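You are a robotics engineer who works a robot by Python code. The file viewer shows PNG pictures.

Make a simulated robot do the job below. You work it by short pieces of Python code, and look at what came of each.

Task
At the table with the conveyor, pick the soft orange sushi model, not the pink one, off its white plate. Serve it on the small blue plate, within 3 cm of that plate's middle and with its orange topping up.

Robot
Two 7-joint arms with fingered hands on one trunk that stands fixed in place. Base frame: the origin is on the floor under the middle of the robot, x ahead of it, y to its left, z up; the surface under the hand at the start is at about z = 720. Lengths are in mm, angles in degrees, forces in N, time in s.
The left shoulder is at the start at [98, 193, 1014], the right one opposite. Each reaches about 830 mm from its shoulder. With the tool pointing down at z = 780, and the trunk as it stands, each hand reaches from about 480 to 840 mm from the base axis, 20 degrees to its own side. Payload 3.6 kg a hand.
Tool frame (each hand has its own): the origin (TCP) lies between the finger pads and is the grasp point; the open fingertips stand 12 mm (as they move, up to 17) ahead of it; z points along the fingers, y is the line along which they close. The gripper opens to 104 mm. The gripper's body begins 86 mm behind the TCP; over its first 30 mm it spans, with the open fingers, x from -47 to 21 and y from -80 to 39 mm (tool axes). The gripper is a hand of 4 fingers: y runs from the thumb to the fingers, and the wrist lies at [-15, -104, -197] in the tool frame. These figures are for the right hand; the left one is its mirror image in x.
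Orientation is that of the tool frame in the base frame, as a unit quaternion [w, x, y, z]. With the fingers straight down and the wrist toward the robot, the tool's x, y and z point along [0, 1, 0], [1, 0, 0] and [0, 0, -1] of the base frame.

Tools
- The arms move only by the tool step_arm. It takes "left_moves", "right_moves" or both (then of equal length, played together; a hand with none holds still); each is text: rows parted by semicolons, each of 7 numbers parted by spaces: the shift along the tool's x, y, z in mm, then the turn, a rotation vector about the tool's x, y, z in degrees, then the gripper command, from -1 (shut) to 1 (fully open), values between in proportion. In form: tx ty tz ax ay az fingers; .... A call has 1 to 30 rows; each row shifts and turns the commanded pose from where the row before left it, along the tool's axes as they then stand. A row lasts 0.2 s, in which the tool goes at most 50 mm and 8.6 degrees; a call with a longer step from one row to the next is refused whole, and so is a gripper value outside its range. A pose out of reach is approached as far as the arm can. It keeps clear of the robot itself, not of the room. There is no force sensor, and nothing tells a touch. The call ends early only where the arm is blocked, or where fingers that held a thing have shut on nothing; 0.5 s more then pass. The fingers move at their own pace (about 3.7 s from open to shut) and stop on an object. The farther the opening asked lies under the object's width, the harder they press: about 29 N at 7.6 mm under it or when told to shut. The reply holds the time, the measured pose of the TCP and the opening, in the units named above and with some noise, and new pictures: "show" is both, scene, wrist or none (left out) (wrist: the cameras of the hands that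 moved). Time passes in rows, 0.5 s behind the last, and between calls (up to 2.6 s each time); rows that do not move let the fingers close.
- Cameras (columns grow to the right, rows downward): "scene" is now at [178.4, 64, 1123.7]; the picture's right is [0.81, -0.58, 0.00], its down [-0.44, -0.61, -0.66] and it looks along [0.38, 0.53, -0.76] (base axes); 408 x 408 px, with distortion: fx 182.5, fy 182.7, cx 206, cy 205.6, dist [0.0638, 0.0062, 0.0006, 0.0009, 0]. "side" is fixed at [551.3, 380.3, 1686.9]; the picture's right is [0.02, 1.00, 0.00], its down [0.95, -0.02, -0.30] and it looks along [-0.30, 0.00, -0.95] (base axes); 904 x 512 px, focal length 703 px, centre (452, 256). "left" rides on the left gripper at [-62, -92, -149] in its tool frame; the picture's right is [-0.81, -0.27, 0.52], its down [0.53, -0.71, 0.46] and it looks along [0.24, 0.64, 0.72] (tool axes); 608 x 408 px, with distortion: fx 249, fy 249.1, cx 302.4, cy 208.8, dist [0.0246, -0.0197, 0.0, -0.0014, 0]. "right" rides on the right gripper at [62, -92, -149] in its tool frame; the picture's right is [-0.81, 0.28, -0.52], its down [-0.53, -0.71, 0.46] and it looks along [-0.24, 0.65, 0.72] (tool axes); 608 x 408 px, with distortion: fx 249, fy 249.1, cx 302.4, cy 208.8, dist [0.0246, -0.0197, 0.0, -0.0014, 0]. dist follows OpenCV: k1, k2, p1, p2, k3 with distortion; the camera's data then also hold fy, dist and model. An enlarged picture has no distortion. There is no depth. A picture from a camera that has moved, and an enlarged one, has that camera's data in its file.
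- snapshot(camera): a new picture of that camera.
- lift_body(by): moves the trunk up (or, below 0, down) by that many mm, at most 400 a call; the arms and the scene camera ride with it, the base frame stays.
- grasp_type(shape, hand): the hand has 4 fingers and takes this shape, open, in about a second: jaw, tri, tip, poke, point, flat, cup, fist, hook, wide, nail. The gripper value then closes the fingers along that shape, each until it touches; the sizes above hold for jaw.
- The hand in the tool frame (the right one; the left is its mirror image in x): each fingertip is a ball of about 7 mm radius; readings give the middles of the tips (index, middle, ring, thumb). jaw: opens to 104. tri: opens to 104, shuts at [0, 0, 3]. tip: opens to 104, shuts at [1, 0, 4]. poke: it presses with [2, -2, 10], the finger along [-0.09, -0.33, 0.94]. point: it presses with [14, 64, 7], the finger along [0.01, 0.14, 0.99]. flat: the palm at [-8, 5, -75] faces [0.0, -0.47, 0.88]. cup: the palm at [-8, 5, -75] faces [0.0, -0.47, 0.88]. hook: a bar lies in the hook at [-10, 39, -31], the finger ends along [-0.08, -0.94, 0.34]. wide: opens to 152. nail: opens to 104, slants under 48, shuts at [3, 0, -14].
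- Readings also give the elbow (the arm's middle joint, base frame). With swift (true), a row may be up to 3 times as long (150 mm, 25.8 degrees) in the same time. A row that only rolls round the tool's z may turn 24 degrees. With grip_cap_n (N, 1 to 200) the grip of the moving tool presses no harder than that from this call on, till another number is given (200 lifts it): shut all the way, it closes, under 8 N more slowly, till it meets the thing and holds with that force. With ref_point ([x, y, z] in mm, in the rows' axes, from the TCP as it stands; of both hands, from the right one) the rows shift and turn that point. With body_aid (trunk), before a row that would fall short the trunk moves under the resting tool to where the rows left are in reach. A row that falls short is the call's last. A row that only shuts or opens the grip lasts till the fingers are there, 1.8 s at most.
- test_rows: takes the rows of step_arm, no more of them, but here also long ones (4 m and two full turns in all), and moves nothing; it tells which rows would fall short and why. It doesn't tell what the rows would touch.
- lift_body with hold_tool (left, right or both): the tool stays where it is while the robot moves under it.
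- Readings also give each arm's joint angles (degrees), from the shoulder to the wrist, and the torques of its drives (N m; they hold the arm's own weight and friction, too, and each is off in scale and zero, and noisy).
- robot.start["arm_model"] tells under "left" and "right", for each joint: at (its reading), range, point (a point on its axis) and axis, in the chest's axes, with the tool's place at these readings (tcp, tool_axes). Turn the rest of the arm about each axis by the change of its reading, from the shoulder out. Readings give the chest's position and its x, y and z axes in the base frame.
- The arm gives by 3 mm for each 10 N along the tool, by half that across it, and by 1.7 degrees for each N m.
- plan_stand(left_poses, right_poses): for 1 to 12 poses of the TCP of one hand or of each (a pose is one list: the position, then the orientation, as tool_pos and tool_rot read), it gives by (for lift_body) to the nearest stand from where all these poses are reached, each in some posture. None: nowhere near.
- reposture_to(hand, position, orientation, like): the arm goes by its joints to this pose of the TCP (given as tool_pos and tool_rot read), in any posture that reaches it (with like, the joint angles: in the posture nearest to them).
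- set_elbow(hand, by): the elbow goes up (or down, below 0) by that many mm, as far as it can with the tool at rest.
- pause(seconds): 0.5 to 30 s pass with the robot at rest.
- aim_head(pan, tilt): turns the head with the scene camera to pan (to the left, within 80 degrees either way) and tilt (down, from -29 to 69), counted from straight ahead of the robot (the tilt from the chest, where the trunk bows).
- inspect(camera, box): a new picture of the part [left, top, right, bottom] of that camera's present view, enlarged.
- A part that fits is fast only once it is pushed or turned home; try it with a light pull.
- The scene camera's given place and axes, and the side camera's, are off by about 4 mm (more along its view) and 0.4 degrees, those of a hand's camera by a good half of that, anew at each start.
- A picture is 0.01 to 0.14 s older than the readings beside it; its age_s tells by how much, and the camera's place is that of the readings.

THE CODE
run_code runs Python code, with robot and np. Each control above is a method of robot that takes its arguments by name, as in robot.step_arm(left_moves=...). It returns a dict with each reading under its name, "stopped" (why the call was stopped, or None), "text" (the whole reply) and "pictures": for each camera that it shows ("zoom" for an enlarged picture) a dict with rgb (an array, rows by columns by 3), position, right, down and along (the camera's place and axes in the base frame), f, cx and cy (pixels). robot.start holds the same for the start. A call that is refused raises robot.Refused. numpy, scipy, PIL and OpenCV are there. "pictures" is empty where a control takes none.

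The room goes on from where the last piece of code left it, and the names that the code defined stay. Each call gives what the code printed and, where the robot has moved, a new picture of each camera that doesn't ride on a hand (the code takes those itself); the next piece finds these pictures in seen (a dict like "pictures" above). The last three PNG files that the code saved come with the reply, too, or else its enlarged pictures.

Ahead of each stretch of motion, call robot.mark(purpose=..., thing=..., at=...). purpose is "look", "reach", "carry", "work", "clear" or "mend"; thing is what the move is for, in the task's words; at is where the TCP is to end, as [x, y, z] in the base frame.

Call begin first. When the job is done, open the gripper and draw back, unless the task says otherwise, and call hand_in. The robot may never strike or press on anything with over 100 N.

Request:
begin()

```text
The code runs in /workdir/runs/start0.
clock: 0.0
left_tool_pos: [398.9, 422.8, 950.0]
left_tool_rot: [-0.001, 0.708, 0.707, 0.0]
left_grip_width: 103.6
left_shape: jaw
left_fingertips: [[-6.5, 57.3, 2.7], [11.4, 59.1, 3.8], [27.8, 59.7, 0.2], [-0.3, -58.8, 2.2]]
left_joint angles: [28.7, 72.1, 52.5, 122.2, 82.3, -101.2, 17.8]
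left_joint torques: [4.76, 11.55, 5.04, -0.61, -0.19, 0.53, -0.04]
left_elbow: [104.1, 498.3, 937.2]
right_tool_pos: [471.4, 76.2, 946.0]
right_tool_rot: [0.0, 0.707, 0.707, 0.001]
right_grip_width: 103.4
right_shape: jaw
right_fingertips: [[6.4, 57.7, 2.9], [-11.7, 59.3, 4.4], [-27.7, 59.0, 0.2], [0.3, -59.2, 2.3]]
right_joint angles: [145.4, 11.4, -82.9, 110.2, -106.4, 99.2, -83.7]
right_joint torques: [10.76, 1.08, 7.94, -3.56, -0.71, 0.17, 0.1]
right_elbow: [392.9, -221.1, 1115.4]
trunk travel left (down, up): [-241.0, 295.0]
chest position: [81.7, -0.6, 1024.4]
chest axes: [[0.7966, 0.0003, -0.6046], [-0.0004, 1.0, 0.0], [0.6046, 0.0002, 0.7966]]
head pan, tilt: [54.3, 49.1]
at 0 s; pictures: scene, side
```

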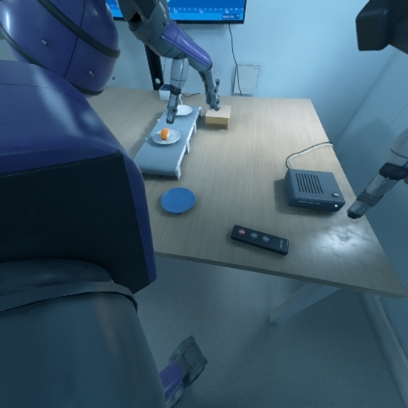

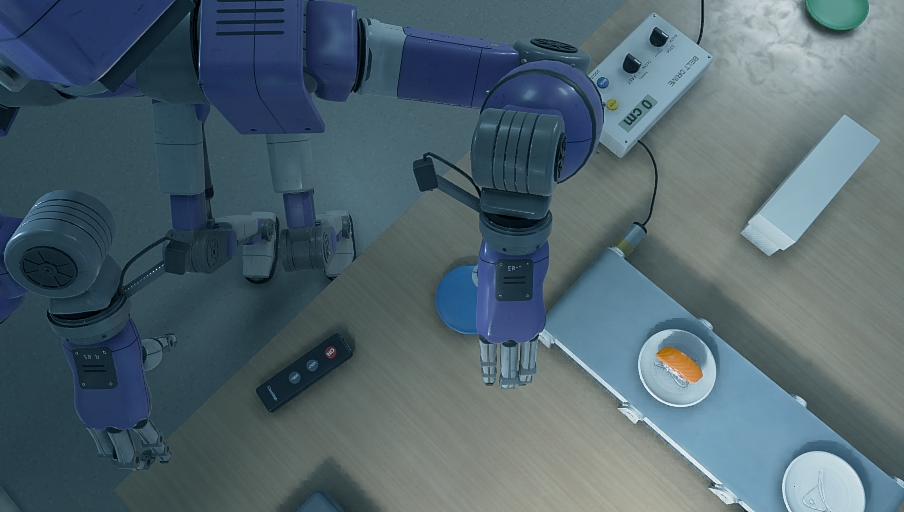

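```python
import json
from PIL import Image
s=robot.start
print(s.keys())
for k,v in s['pictures'].items():
    print(k,{a:b for a,b in v.items() if a!='rgb'})
print(s['arm_model'])
z1=robot.inspect(camera='side',box=[620,310,740,430]); print(z1['text'])
Image.fromarray(z1['pictures']['zoom']['rgb']).save('z1.png')
z2=robot.inspect(camera='scene',box=[125,90,225,190]); print(z2['text'])
Image.fromarray(z2['pictures']['zoom']['rgb']).save('z2.png')
z3=robot.inspect(camera='side',box=[560,220,904,512]); print(z3['text'])
Image.fromarray(z3['pictures']['zoom']['rgb']).save('z3.png')
for z in (z1,z2,z3): print({a:b for a,b in z['pictures']['zoom'].items() if a!='rgb'}, z['pictures']['zoom']['rgb'].shape)
```

```text
dict_keys(['stopped', 'text', 'clock', 'left_tool_pos', 'left_tool_rot', 'left_grip_width', 'left_shape', 'left_fingertips', 'left_joint angles', 'left_joint torques', 'left_elbow', 'right_tool_pos', 'right_tool_rot', 'right_grip_width', 'right_shape', 'right_fingertips', 'right_joint angles', 'right_joint torques', 'right_elbow', 'trunk travel left (down, up)', 'chest position', 'chest axes', 'head pan, tilt', 'pictures', 'arm_model'])
scene {'position': array([ 178.4,   64. , 1123.7]), 'right': array([ 0.8125, -0.5829,  0.    ]), 'down': array([-0.4403, -0.6137, -0.6554]), 'along': array([ 0.382 ,  0.5325, -0.7553]), 'f': 182.5, 'cx': 206.0, 'cy': 205.6, 'fy': 182.7, 'dist': array([0.0638, 0.0062, 0.0006, 0.0009, 0.    ]), 'model': 'radial', 'age_s': 0.031}
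right {'position': array([ 378.9,  136.9, 1094.1]), 'right': array([ 0.2748, -0.8106,  0.5171]), 'down': array([-0.7124, -0.5328, -0.4567]), 'along': array([ 0.6457, -0.2429, -0.7239]), 'f': 249.0, 'cx': 302.4, 'cy': 208.8, 'fy': 249.1, 'dist': array([ 0.0246, -0.0197,  0.    , -0.0014,  0.    ]), 'model': 'radial', 'age_s': 0.034}
left {'position': array([ 307.5,  361.4, 1098. ]), 'right': array([-0.2751, -0.8105, -0.517 ]), 'down': array([-0.7139,  0.5325, -0.4547]), 'along': array([ 0.6438,  0.244 , -0.7252]), 'f': 249.0, 'cx': 302.4, 'cy': 208.8, 'fy': 249.1, 'dist': array([ 0.0246, -0.0197,  0.    , -0.0014,  0.    ]), 'model': 'radial', 'age_s': 0.036}
side {'position': array([ 551.3,  380.3, 1686.9]), 'right': array([0.0163, 0.9999, 0.    ]), 'down': array([ 0.9549, -0.0155, -0.2965]), 'along': array([-0.2965,  0.0048, -0.955 ]), 'f': 703.4, 'cx': 452.0, 'cy': 256.0, 'age_s': 0.105}
{'left': {'at': [28.65, 72.09, 52.53, 122.17, 82.26, -101.23, 17.82], 'range': [[-66.0, 170.0], [-23.0, 147.0], [-147.0, 147.0], [2.0, 144.0], [-164.0, 164.0], [-115.0, 115.0], [-172.0, 172.0]], 'point': [[20.0, 124.6, 0.0], [20.0, 192.6, 0.0], [33.8, 281.7, -25.3], [71.0, 496.6, -56.4], [83.5, 496.2, 39.5], [96.6, 437.5, 225.8], [149.5, 437.5, 210.9]], 'axis': [[0.0, -1.0, 0.0], [0.8776, 0.0, 0.4795], [-0.1474, -0.9515, 0.2698], [0.974, -0.1871, -0.1275], [-0.0669, 0.3001, -0.9516], [-0.0831, -0.9521, -0.2944], [-0.9622, -0.0002, 0.2724]], 'slides': [False, False, False, False, False, False, False], 'tcp': [299.0, 422.5, 131.9], 'tool_axes': [[-0.0003, 1.0, -0.0002], [0.7966, 0.0003, 0.6045], [0.6045, 0.0, -0.7966]]}, 'right': {'at': [145.36, 11.38, -82.91, 110.16, -106.42, 99.18, -83.71], 'range': [[-66.0, 170.0], [-23.0, 147.0], [-147.0, 147.0], [2.0, 144.0], [-164.0, 164.0], [-115.0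, 115.0], [-172.0, 172.0]], 'point': [[20.0, -124.6, 0.0], [20.0, -192.6, 0.0], [72.2, -211.1, 75.5], [194.1, -225.8, 258.4], [192.6, -131.0, 277.2], [156.8, 61.1, 265.3], [209.8, 61.1, 250.3]], 'axis': [[0.0, -1.0, 0.0], [0.8227, 0.0, -0.5684], [0.5572, -0.1974, 0.8065], [-0.8303, -0.121, 0.544], [-0.1829, 0.9812, -0.0609], [-0.2703, -0.1097, -0.9565], [0.9623, 0.0, -0.272]], 'slides': [False, False, False, False, False, False, False], 'tcp': [359.3, 76.1, 171.4], 'tool_axes': [[0.0, 1.0, -0.0002], [0.7963, 0.0001, 0.6049], [0.6049, -0.0001, -0.7963]]}}
4.27 times; it has an f, cx and cy of its own
4.12 times; it has an f, cx and cy of its own
1.75 times; it has an f, cx and cy of its own
{'position': array([ 551.3,  380.3, 1686.9]), 'right': array([0.0163, 0.9999, 0.    ]), 'down': array([ 0.9549, -0.0155, -0.2965]), 'along': array([-0.2965,  0.0048, -0.955 ]), 'f': 3001.0, 'cx': -520.8, 'cy': -230.4, 'age_s': 0.105} (512, 904, 3)
{'position': array([ 178.4,   64. , 1123.7]), 'right': array([ 0.8125, -0.5829,  0.    ]), 'down': array([-0.4403, -0.6137, -0.6554]), 'along': array([ 0.382 ,  0.5325, -0.7553]), 'f': 752.3, 'cx': 329.8, 'cy': 467.8, 'age_s': 0.031} (408, 408, 3)
{'position': array([ 551.3,  380.3, 1686.9]), 'right': array([0.0163, 0.9999, 0.    ]), 'down': array([ 0.9549, -0.0155, -0.2965]), 'along': array([-0.2965,  0.0048, -0.955 ]), 'f': 1233.3, 'cx': 111.5, 'cy': 63.1, 'age_s': 0.105} (512, 904, 3)
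at 0 s; pictures: z1.png, z2.png, z3.png
```

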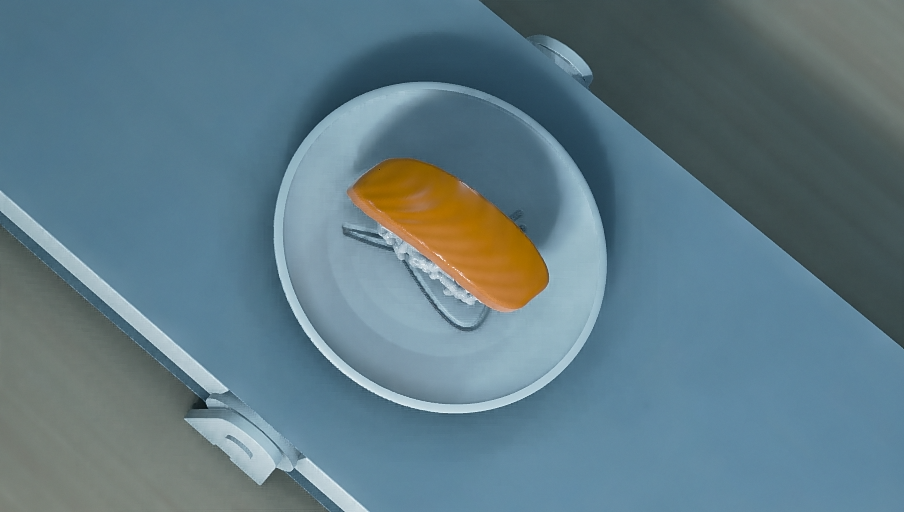

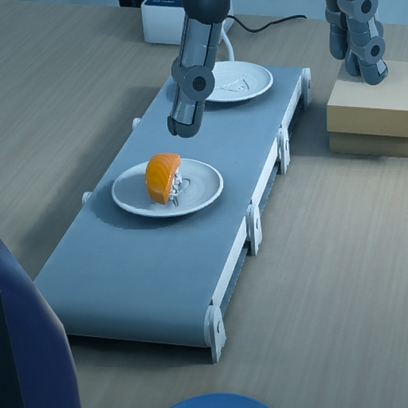

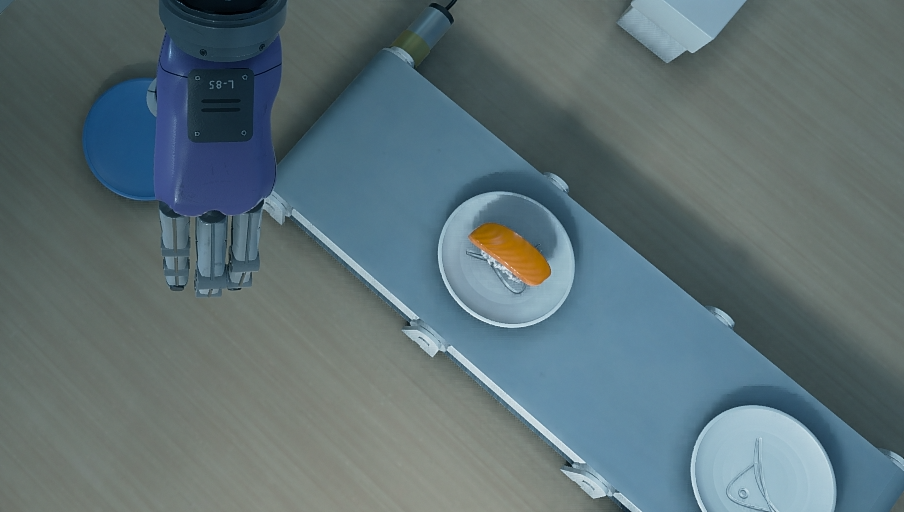

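```python
l=robot.snapshot(camera='left'); print(l['text'])
Image.fromarray(l['pictures']['left']['rgb']).save('l.png')
z4=robot.inspect(camera='scene',box=[145,115,187,157]); print(z4['text'])
Image.fromarray(z4['pictures']['zoom']['rgb']).resize((816,816),Image.LANCZOS).save('z4.png')
z5=robot.inspect(camera='scene',box=[130,150,230,250]); print(z5['text'])
Image.fromarray(z5['pictures']['zoom']['rgb']).resize((816,816),Image.LANCZOS).save('z5.png')
for z in (z4,z5): print({a:b for a,b in z['pictures']['zoom'].items() if a!='rgb'}, z['pictures']['zoom']['rgb'].shape)
```

```text
taken
9.80 times; it has an f, cx and cy of its own
4.11 times; it has an f, cx and cy of its own
{'position': array([ 178.4,   64. , 1123.7]), 'right': array([ 0.8125, -0.5829,  0.    ]), 'down': array([-0.4403, -0.6137, -0.6554]), 'along': array([ 0.382 ,  0.5325, -0.7553]), 'f': 1788.5, 'cx': 591.3, 'cy': 875.9, 'age_s': 0.031} (408, 408, 3)
{'position': array([ 178.4,   64. , 1123.7]), 'right': array([ 0.8125, -0.5829,  0.    ]), 'down': array([-0.4403, -0.6137, -0.6554]), 'along': array([ 0.382 ,  0.5325, -0.7553]), 'f': 750.0, 'cx': 309.2, 'cy': 226.6, 'age_s': 0.031} (408, 408, 3)
at 0 s; pictures: l.png, z4.png, z5.png
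```

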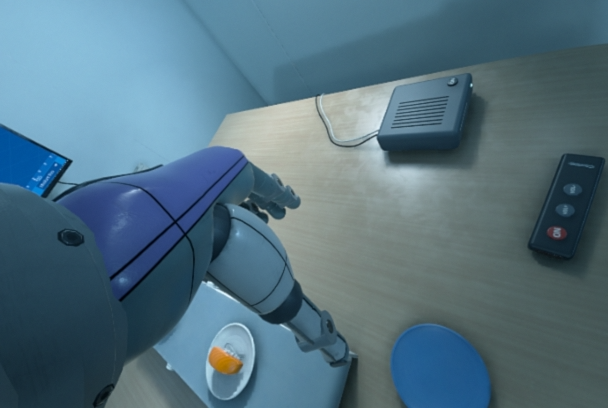

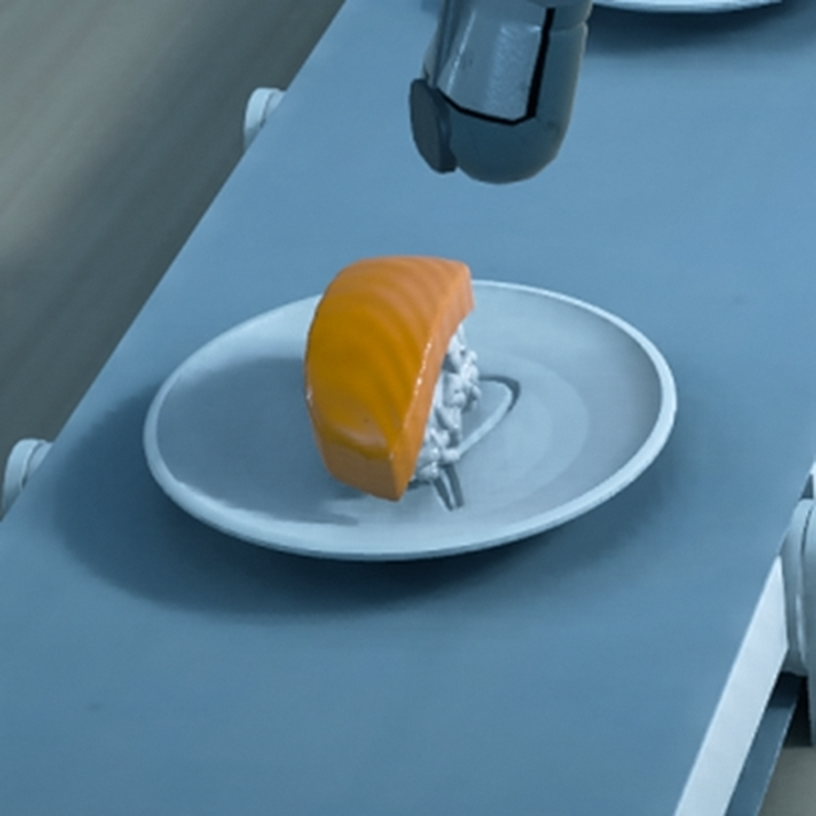

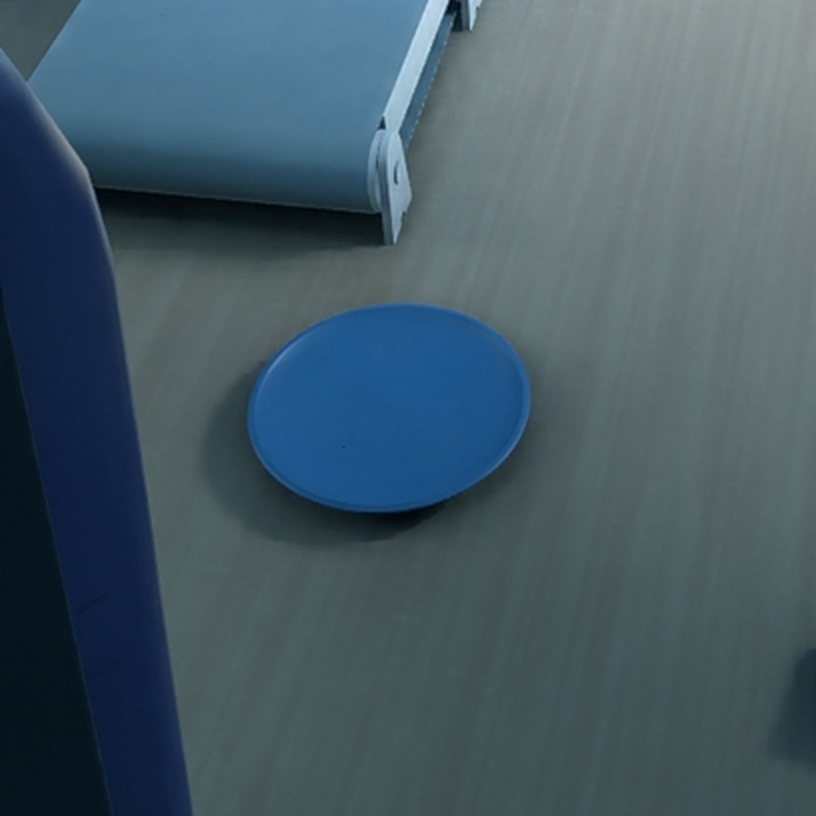

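```python
import cv2
from scipy.optimize import least_squares
from scipy.spatial.transform import Rotation as R
def P(z): return z['pictures']['zoom']
def ray(c,u,v):
    if 'dist' in c and c['dist'] is not None:
        K=np.array([[c['f'],0,c['cx']],[0,c.get('fy',c['f']),c['cy']],[0,0,1]])
        x,y=cv2.undistortPoints(np.array([[[u,v]]],float),K,np.array(c['dist']))[0,0]
    else:
        x=(u-c['cx'])/c['f'];y=(v-c['cy'])/c['f']
    d=x*np.array(c['right'])+y*np.array(c['down'])+np.array(c['along'])
    return np.array(c['position']),d/np.linalg.norm(d)
def onz(c,u,v,z):
    o,d=ray(c,u,v);return o+d*(z-o[2])/d[2]
def proj(c,p):
    q=np.atleast_2d(p)-np.array(c['position'])
    x=q@np.array(c['right']);y=q@np.array(c['down']);w=q@np.array(c['along'])
    x=x/w;y=y/w
    if 'dist' in c and c['dist'] is not None:
        k1,k2,p1,p2,k3=c['dist'];r2=x*x+y*y;k=1+k1*r2+k2*r2*r2
        x,y=x*k+2*p1*x*y+p2*(r2+2*x*x),y*k+p1*(r2+2*y*y)+2*p2*x*y
    return np.stack([c['cx']+c['f']*x,c['cy']+c.get('fy',c['f'])*y],-1)
def tri(obs):
    A=np.zeros((3,3));b=np.zeros(3);rs=[]
    for c,u,v in obs:
        o,d=ray(c,u,v);M=np.eye(3)-np.outer(d,d);A+=M;b+=M@o;rs.append((o,M))
    p=np.linalg.solve(A,b);return p,[round(float(np.linalg.norm(M@(p-o))),1) for o,M in rs]
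def circ(c,pts,z):
    q=np.array([onz(c,u,v,z)[:2] for u,v in pts])
    r=least_squares(lambda a:np.linalg.norm(q-a[:2],axis=1)-a[2],[*q.mean(0),50])
    return r.x.round(1),np.abs(r.fun).max().round(1)
wp_side=[(274,232),(300,146),(350,101),(420,82),(500,100),(570,157),(606,255),(585,340),(530,393),(455,413),(380,397),(300,323)]
wp_scene=[(u/2,v/2) for u,v in [(143,440),(165,381),(230,329),(310,296),(480,280),(580,298),(650,345),(677,405),(650,465),(560,525),(380,560),(250,540),(175,497)]]
for z in (750,760,770,780,790,800):
    print(z,circ(P(z1),wp_side,z),circ(P(z4),wp_scene,z))
bp_scene=[(u/2,v/2) for u,v in [(247,418),(270,360),(330,317),(400,303),(470,318),(518,355),(531,400),(510,455),(450,497),(375,512),(300,494),(260,458)]]
bp_side=[(83,137),(92,107),(112,87),(140,78),(89,165),(110,189),(145,200)]
for z in (720,730,740,750):
    print(z,circ(P(z3),bp_side,z),circ(P(z5),bp_scene,z))
z6=robot.inspect(camera='left',box=[180,310,280,408]); 
Image.fromarray(P(z6)['rgb']).resize((1216,816),Image.LANCZOS).save('z6.png')
z7=robot.inspect(camera='side',box=[640,335,720,395]); 
Image.fromarray(P(z7)['rgb']).save('z7.png')
z8=robot.inspect(camera='side',box=[420,255,520,345]); 
Image.fromarray(P(z8)['rgb']).save('z8.png')
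print(P(z6)['rgb'].shape)
```

```text
750 (array([420.3, 681.7,  51.4]), np.float64(0.4)) (array([451.2, 714.9,  55.1]), np.float64(1.6))
760 (array([421.7, 678.5,  50.9]), np.float64(0.4)) (array([443.9, 697.5,  53.7]), np.float64(1.5))
770 (array([423.1, 675.2,  50.3]), np.float64(0.4)) (array([436.6, 680.1,  52.2]), np.float64(1.5))
780 (array([424.5, 672. ,  49.8]), np.float64(0.4)) (array([429.3, 662.7,  50.7]), np.float64(1.5))
790 (array([425.9, 668.8,  49.3]), np.float64(0.4)) (array([422. , 645.3,  49.2]), np.float64(1.4))
800 (array([427.3, 665.6,  48.7]), np.float64(0.4)) (array([414.7, 627.8,  47.8]), np.float64(1.4))
720 (array([314.7, 411.7,  50.6]), np.float64(0.1)) (array([329.2, 418.1,  51.9]), np.float64(0.6))
730 (array([317.2, 411.4,  50.1]), np.float64(0.1)) (array([325.5, 409.3,  50.6]), np.float64(0.6))
740 (array([319.6, 411.1,  49.6]), np.float64(0.1)) (array([321.7, 400.5,  49.3]), np.float64(0.6))
750 (array([322.1, 410.7,  49. ]), np.float64(0.1)) (array([318. , 391.8,  48. ]), np.float64(0.6))
(410, 608, 3)
at 0 s; pictures: z6.png, z7.png, z8.png
```

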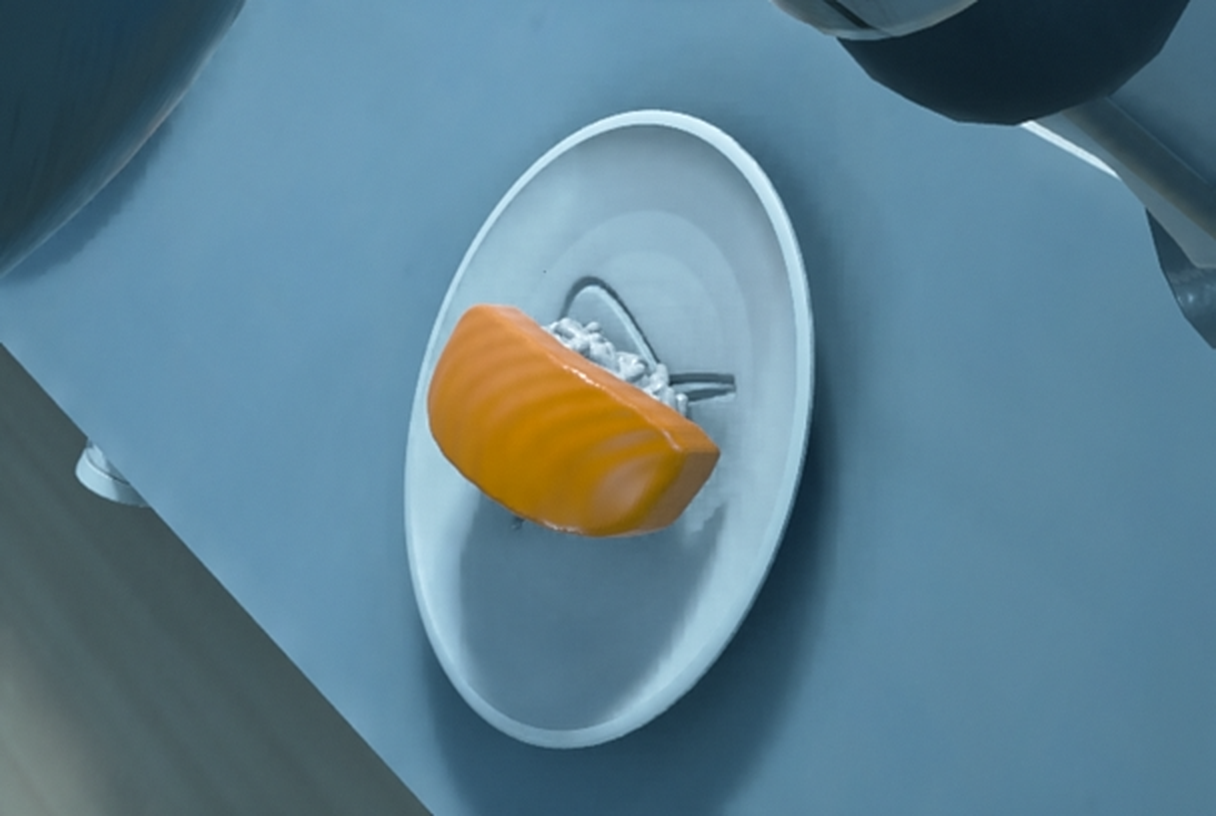

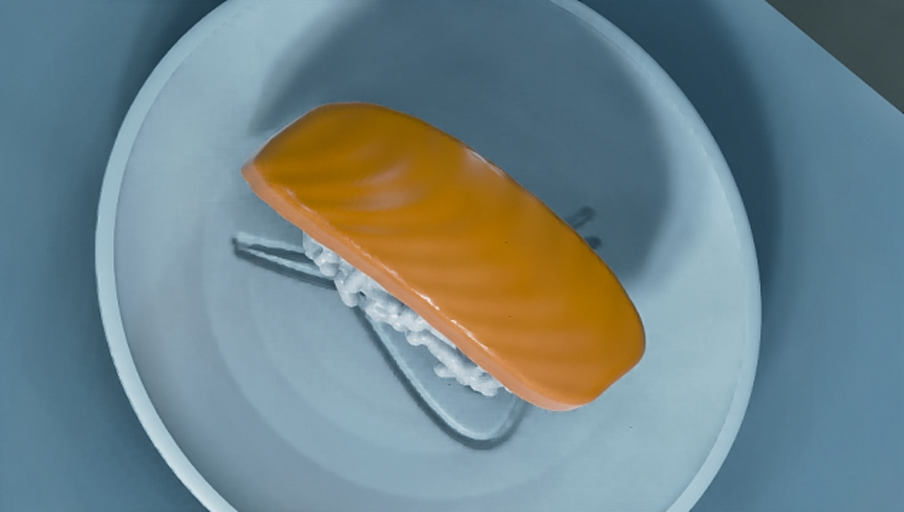

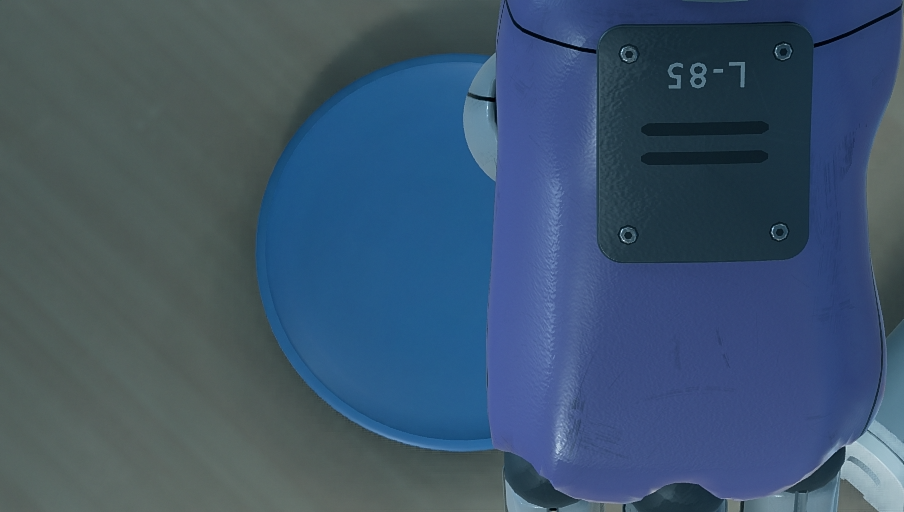

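```python
sy=410/816
def L(u,v): return (u/2,v*sy)
wp_left=[L(u,v) for u,v in [(650,110),(730,136),(790,230),(815,370),(790,530),(710,680),(570,748),(470,705),(420,600),(404,490),(440,310),(500,198),(570,135)]]
for z in (765,770,775,780,785):
    print(z,circ(P(z1),wp_side,z),circ(P(z4),wp_scene,z),circ(P(z6),wp_left,z))
lc=l['pictures']['left']
bp_left=[(391,360),(399,335),(425,323),(455,331),(480,356),(491,390),(396,388)]
for z in (720,725,730,735,740): print(z,circ(lc,bp_left,z),circ(P(z8),[(256,250),(285,148),(350,87),(460,54),(275,335),(340,417),(470,451)],z))
# features
feat={'near right bottom corner':[(P(z7),242,171),(P(z4),399/2,500/2),(P(z6),*L(719,453))],
'near right top corner':[(P(z7),253,163),(P(z4),394/2,452/2),(P(z6),*L(686,452))],
'far right bottom':[(P(z7),562,411),(P(z4),473/2,308/2),(P(z6),*L(514,308))],
'far right top':[(P(z7),588,402),(P(z4),468/2,266/2),(P(z6),*L(474,305))],
'plate fin tip':[(P(z7),234,245),(P(z4),454/2,509/2),(P(z6),*L(735,385))],
'plate loop':[(P(z7),487,446),(P(z4),514/2,380/2),(P(z6),*L(588,279))],
}
for k,o in feat.items():
    print(k,tri(o),tri([o[0],o[2]]))
for k,(u,v) in dict(a=(245,168),b=(325,104),c=(400,112),d=(480,157),e=(600,256),f=(646,345),g=(588,402),h=(420,303),i=(305,232),j=(490,395),k=(345,303)).items():
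    print(k,[onz(P(z7),u,v,z).round(1) for z in (770,780,790)])
```

```text
765 (array([422.4, 676.9,  50.6]), np.float64(0.4)) (array([440.2, 688.8,  52.9]), np.float64(1.5)) (array([424.1, 675.2,  51.5]), np.float64(1.1))
770 (array([423.1, 675.2,  50.3]), np.float64(0.4)) (array([436.6, 680.1,  52.2]), np.float64(1.5)) (array([422.3, 670.5,  50.7]), np.float64(1.1))
775 (array([423.8, 673.6,  50.1]), np.float64(0.4)) (array([432.9, 671.4,  51.5]), np.float64(1.5)) (array([420.6, 665.8,  50. ]), np.float64(1.0))
780 (array([424.5, 672. ,  49.8]), np.float64(0.4)) (array([429.3, 662.7,  50.7]), np.float64(1.5)) (array([418.8, 661.1,  49.2]), np.float64(1.0))
785 (array([425.2, 670.4,  49.5]), np.float64(0.4)) (array([425.6, 654. ,  50. ]), np.float64(1.4)) (array([417.1, 656.4,  48.4]), np.float64(1.0))
720 (array([317.2, 407.2,  51.7]), np.float64(0.7)) (array([315.3, 411.5,  50.7]), np.float64(0.6))
725 (array([317.1, 406.6,  51. ]), np.float64(0.7)) (array([316.5, 411.3,  50.4]), np.float64(0.6))
730 (array([317. , 406. ,  50.3]), np.float64(0.7)) (array([317.7, 411.1,  50.2]), np.float64(0.6))
735 (array([316.8, 405.4,  49.6]), np.float64(0.7)) (array([318.9, 411. ,  49.9]), np.float64(0.6))
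740 (array([316.7, 404.8,  48.9]), np.float64(0.6)) (array([320.2, 410.8,  49.7]), np.float64(0.6))
near right bottom corner (array([409.26823043, 643.89390284, 774.7900367 ]), [3.7, 6.2, 5.0]) (array([406.64220854, 649.35507732, 765.32300245]), [1.0, 1.0])
near right top corner (array([409.39684908, 642.87123314, 784.44009706]), [3.6, 6.4, 5.4]) (array([406.71336724, 648.66054719, 774.34589954]), [0.8, 0.8])
far right bottom (array([447.73095523, 685.03671669, 781.856768  ]), [4.8, 6.9, 6.1]) (array([445.50627268, 691.65639758, 770.81837854]), [2.1, 2.1])
far right top (array([448.02755196, 686.03788481, 790.1990627 ]), [5.2, 7.2, 5.6]) (array([445.55172672, 692.25268515, 780.49970226]), [2.3, 2.3])
plate fin tip (array([419.7334147 , 642.99962464, 769.82180057]), [3.7, 5.9, 4.8]) (array([417.41269752, 648.21987691, 760.50605505]), [1.2, 1.2])
plate loop (array([450.9669904 , 677.57374498, 769.48241175]), [4.4, 6.6, 5.9]) (array([448.94373632, 683.94303845, 758.38799541]), [1.9, 1.9])
a [array([406.1, 649.2, 770. ]), array([407.7, 646.3, 780. ]), array([409.3, 643.3, 790. ])]
b [array([396.5, 662.5, 770. ]), array([398.1, 659.4, 780. ]), array([399.8, 656.3, 790. ])]
c [array([397.9, 673.9, 770. ]), array([399.6, 670.7, 780. ]), array([401.2, 667.5, 790. ])]
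d [array([405. , 685.4, 770. ]), array([406.6, 682.1, 780. ]), array([408.2, 678.7, 790. ])]
e [array([420.5, 702. , 770. ]), array([421.9, 698.5, 780. ]), array([423.3, 695. , 790. ])]
f [array([434.1, 707.4, 770. ]), array([435.3, 703.8, 780. ]), array([436.6, 700.2, 790. ])]
g [array([442.5, 697.5, 770. ]), array([443.7, 694.1, 780. ]), array([444.9, 690.6, 790. ])]
h [array([427.1, 673.7, 770. ]), array([428.5, 670.5, 780. ]), array([429.9, 667.3, 790. ])]
i [array([416.1, 657.4, 770. ]), array([417.5, 654.3, 780. ]), array([419. , 651.3, 790. ])]
j [array([441.2, 682.8, 770. ]), array([442.4, 679.5, 780. ]), array([443.6, 676.2, 790. ])]
k [array([427. , 662.3, 770. ]), array([428.3, 659.2, 780. ]), array([429.7, 656.2, 790. ])]
at 0 s; pictures: none, as the robot has not moved
```

```python
def Rq(q): return R.from_quat([q[1],q[2],q[3],q[0]])
def qR(r):
    x,y,z,w=r.as_quat();return [float(w),float(x),float(y),float(z)]
def orient(head,tilt=0,pitch=0):
    h=np.radians(head);y=np.array([np.cos(h),np.sin(h),0]);z=np.array([0,0,-1.]);x=np.cross(y,z)
    return R.from_matrix(np.stack([x,y,z],1))*R.from_rotvec([0,np.radians(tilt),0])*R.from_rotvec([np.radians(pitch),0,0])
def rows_from(p0,r0,poses):
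    out=[];p=np.array(p0,float);r=r0
    for pp,rr,g in poses:
        d=r.inv().apply(np.array(pp)-p);a=np.degrees((r.inv()*rr).as_rotvec())
        out.append(' '.join('%.3f'%v for v in [*d,*a,g]));p=np.array(pp,float);r=rr
    return '; '.join(out)
p0=np.array(s['left_tool_pos']);r0=Rq(s['left_tool_rot'])
for tilt in (0,10,20):
    rg=orient(-41,tilt)
    print(tilt,rg.as_matrix().round(2).T.tolist())
    print(robot.plan_stand(left_poses=[[421,675,783,*qR(rg)],[421,675,850,*qR(rg)],[318,409,745,*qR(rg)]])['text'])
    print(robot.test_rows(left_moves=rows_from(p0,r0,[([421,675,850],rg,0),([421,675,783],rg,0),([421,675,840],rg,0),([318,409,820],rg,0),([318,409,745],rg,0)]))['text'])
```

```text
0 [[0.66, 0.75, 0.0], [0.75, -0.66, 0.0], [0.0, 0.0, -1.0]]
by: None
left hand would fall short: row 1, 2, 3 (row 1: joint 5 at its end (1 is at the shoulder); short by 16.0 mm and 2.0 degrees; another posture of the arm reaches the last pose; with body_aid the robot looks for a place from which the rows are in reach)
left fingertips at the last pose, as now bent (base frame): [[359.0, 366.0, 742.0], [371.0, 378.0, 741.0], [383.0, 390.0, 745.0], [275.0, 447.0, 743.0]]
10 [[0.65, 0.74, 0.17], [0.75, -0.66, 0.0], [0.11, 0.13, -0.98]]
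by: None
every row is in reach
left fingertips at the last pose, as now bent (base frame): [[360.0, 366.0, 741.0], [372.0, 378.0, 743.0], [383.0, 390.0, 750.0], [275.0, 447.0, 743.0]]
20 [[0.62, 0.71, 0.34], [0.75, -0.66, 0.0], [0.22, 0.26, -0.94]]
by: 0.0
every row is in reach
left fingertips at the last pose, as now bent (base frame): [[360.0, 367.0, 741.0], [372.0, 378.0, 745.0], [382.0, 389.0, 755.0], [275.0, 447.0, 743.0]]
at 0 s; pictures: scene, side
```

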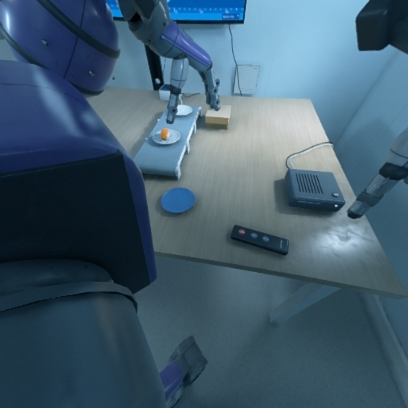

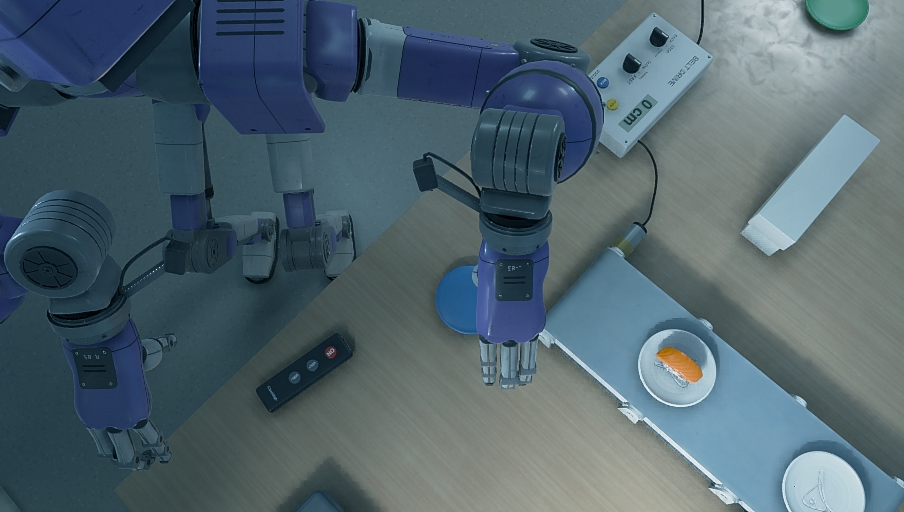

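```python
from scipy.spatial.transform import Slerp
def ease(n):
    t=np.arange(1,n+1)/n;return 0.5-0.5*np.cos(np.pi*t)
def bez(pts,n):
    pts=np.array(pts,float);t=np.linspace(0,1,400)[:,None]
    c=[p[None,:]*np.ones_like(t) for p in pts]
    while len(c)>1:c=[a*(1-t)+b*t for a,b in zip(c[:-1],c[1:])]
    c=c[0];sL=np.r_[0,np.cumsum(np.linalg.norm(np.diff(c,axis=0),axis=1))]
    return [np.array([np.interp(e*sL[-1],sL,c[:,i]) for i in range(3)]) for e in ease(n)]
def path(pts,ra,rb,ga,gb,n):
    sl=Slerp([0,1],R.concatenate([ra,rb]))
    return [(p,sl(min(1,e)),ga+(gb-ga)*(i+1)/n) for i,(p,e) in enumerate(zip(bez(pts,n),ease(n)))]
def G(w): return w/52-1
rg=orient(-41,15)
hov=np.array([421,675,840.])
pl=path([p0,[418,650,930],hov],r0,rg,1,G(56),12)
rows=rows_from(p0,r0,pl)
t=robot.test_rows(left_moves=rows);print(t['text'])
if 'every row' in t['text']:
    robot.mark(purpose='reach',thing='orange sushi model',at=[421,675,783])
    a=robot.grasp_type(shape='tri',hand='left');print(a['text'])
    m1=robot.step_arm(left_moves=rows,show='wrist');print(m1['text'])
    cp,cr=hov,rg
    Image.fromarray(m1['pictures']['left']['rgb']).resize((1216,816),Image.LANCZOS).save('l.png')
```

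```text
every row is in reach
left fingertips at the last pose, as now bent (base frame): [[462.0, 633.0, 836.0], [474.0, 645.0, 839.0], [485.0, 656.0, 847.0], [377.0, 714.0, 838.0]]
clock: 0.9
left_tool_pos: [399.1, 422.6, 950.0]
left_tool_rot: [-0.001, 0.708, 0.707, 0.0]
left_grip_width: 101.8
left_shape: tri
left_fingertips: [[-7.9, 58.5, 3.1], [9.7, 59.3, 3.9], [24.5, -6.9, -51.4], [-0.3, -58.8, 2.2]]
left_joint angles: [28.6, 72.1, 52.5, 122.2, 82.2, -101.2, 17.9]
left_joint torques: [4.7, 10.86, 5.03, -0.29, -0.2, 0.54, 0.03]
left_elbow: [104.1, 498.3, 937.2]
right_tool_pos: [471.5, 76.1, 946.0]
right_tool_rot: [0.0, 0.707, 0.707, 0.001]
right_grip_width: 103.4
right_shape: jaw
right_fingertips: [[6.4, 57.7, 2.9], [-11.7, 59.3, 4.4], [-27.7, 59.0, 0.2], [0.3, -59.2, 2.3]]
right_joint angles: [145.4, 11.4, -82.9, 110.1, -106.4, 99.2, -83.7]
right_joint torques: [10.66, 0.73, 7.83, -3.73, -0.66, 0.13, 0.1]
right_elbow: [392.9, -221.1, 1115.4]
trunk travel left (down, up): [-241.0, 295.0]
chest position: [81.7, -0.6, 1024.4]
chest axes: [[0.7966, 0.0, -0.6046], [0.0, 1.0, 0.0], [0.6046, 0.0, 0.7966]]
head pan, tilt: [54.3, 49.1]
clock: 3.8
left_tool_pos: [421.9, 676.2, 840.8]
left_tool_rot: [-0.056, 0.901, 0.413, 0.119]
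left_grip_width: 55.1
left_shape: tri
left_fingertips: [[-8.7, 36.3, 3.4], [9.5, 33.7, 4.5], [25.0, -7.5, -54.4], [-0.1, -34.2, 2.5]]
left_joint angles: [37.1, 84.8, 17.5, 50.1, 109.8, -81.5, -87.4]
left_joint torques: [5.08, 15.75, 5.54, 1.1, 0.52, 0.22, 0.06]
left_elbow: [128.5, 503.8, 997.6]
right_tool_pos: [471.5, 76.2, 946.0]
right_tool_rot: [0.0, 0.707, 0.707, 0.001]
right_grip_width: 103.4
right_shape: jaw
right_fingertips: [[6.4, 57.7, 2.9], [-11.7, 59.3, 4.4], [-27.7, 59.0, 0.2], [0.3, -59.2, 2.3]]
right_joint angles: [145.4, 11.4, -82.9, 110.1, -106.4, 99.2, -83.7]
right_joint torques: [10.66, 1.0, 7.89, -3.63, -0.61, 0.16, 0.1]
right_elbow: [392.9, -221.1, 1115.4]
left joints allow a turn about the tool's z of: [0.0, -180.0]
trunk travel left (down, up): [-241.0, 295.0]
chest position: [81.7, -0.6, 1024.4]
chest axes: [[0.7966, 0.0, -0.6046], [0.0, 1.0, 0.0], [0.6046, 0.0, 0.7966]]
head pan, tilt: [54.3, 49.1]
at 4 s; pictures: scene, side, l.png
```

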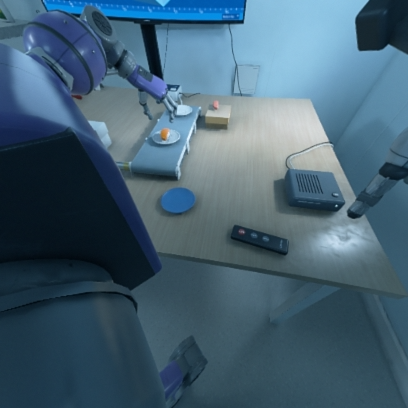

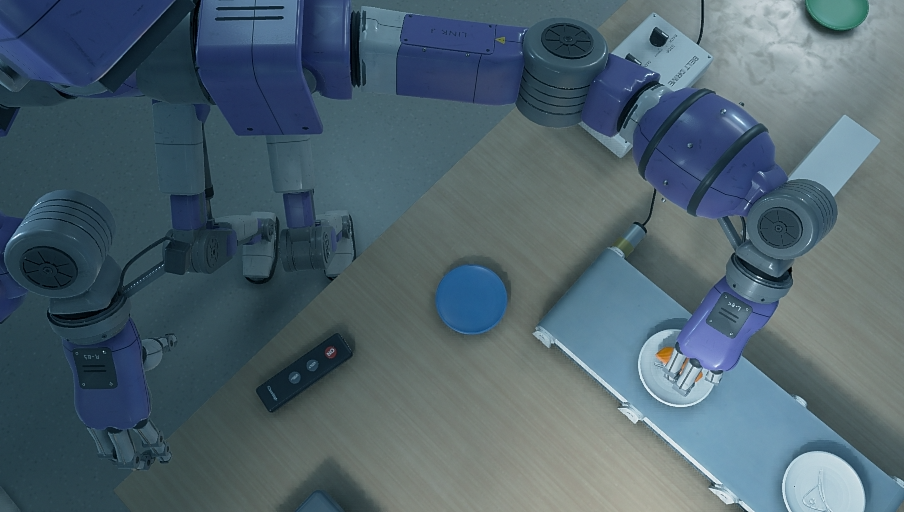

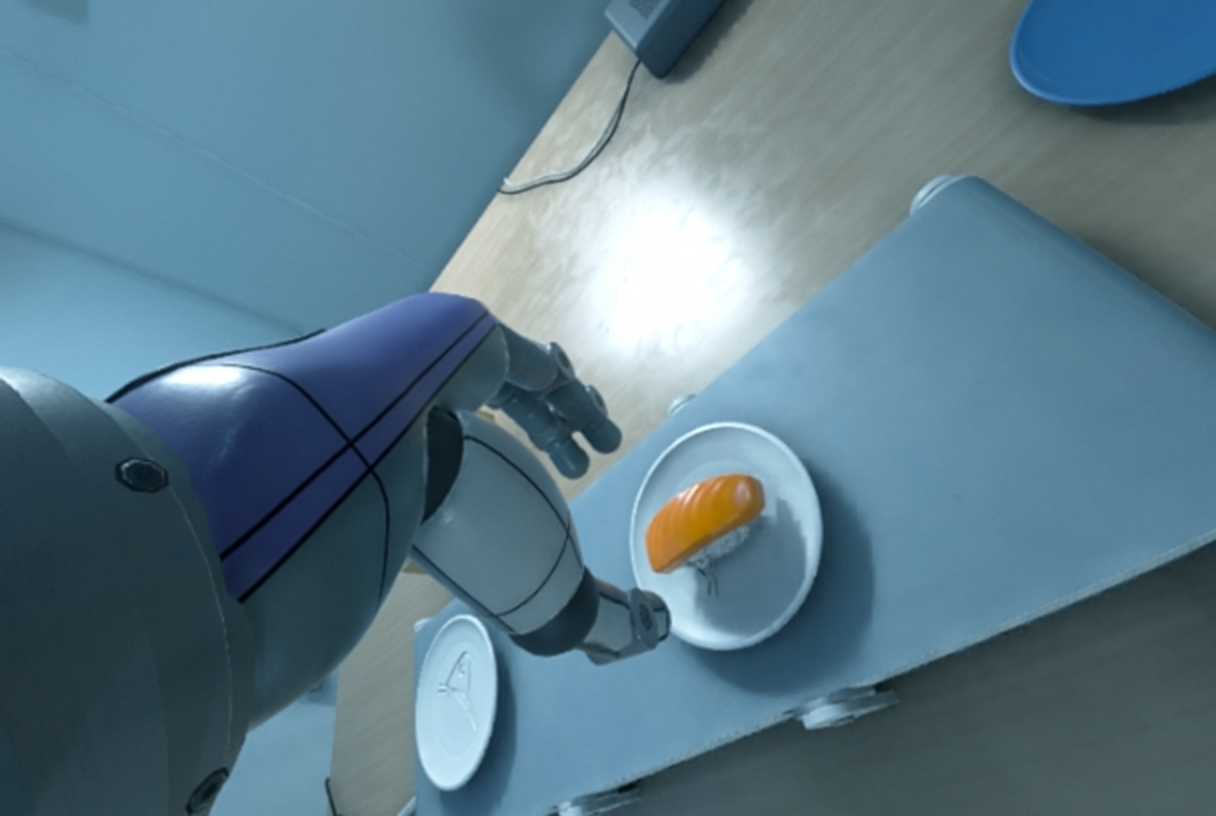

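```python
def tips(m):
    return np.array(m['left_tool_pos'])+Rq(m['left_tool_rot']).apply(np.array(m['left_fingertips']))
def save(c,name,k=1,pts=None):
    im=cv2.resize(np.ascontiguousarray(c['rgb']),None,fx=k,fy=k,interpolation=cv2.INTER_CUBIC)
    if pts is not None:
        for u,v in proj(c,pts): cv2.drawMarker(im,(int(u*k),int(v*k)),(255,0,0),cv2.MARKER_CROSS,12,1)
    Image.fromarray(im).save(name)
y1=robot.inspect(camera='left',box=[265,190,425,335]);save(P(y1),'y1.png',2,tips(m1))
y2=robot.inspect(camera='scene',box=[135,95,195,155]);save(P(y2),'y2.png',2,tips(m1))
y3=robot.inspect(camera='side',box=[630,320,730,415]);save(P(y3),'y3.png',1,tips(m1))
print(tips(m1),P(y1)['position'],P(y1)['rgb'].shape)
```

```text
[[444.49575249 646.83177908 835.15380042]
 [454.18410591 662.05418654 838.84488685]
 [422.82472713 688.53167755 899.85662206]
 [396.34057621 698.93968692 838.45000115]] [288.  663.  969.3] (410, 608, 3)
at 4 s; pictures: y1.png, y2.png, y3.png
```

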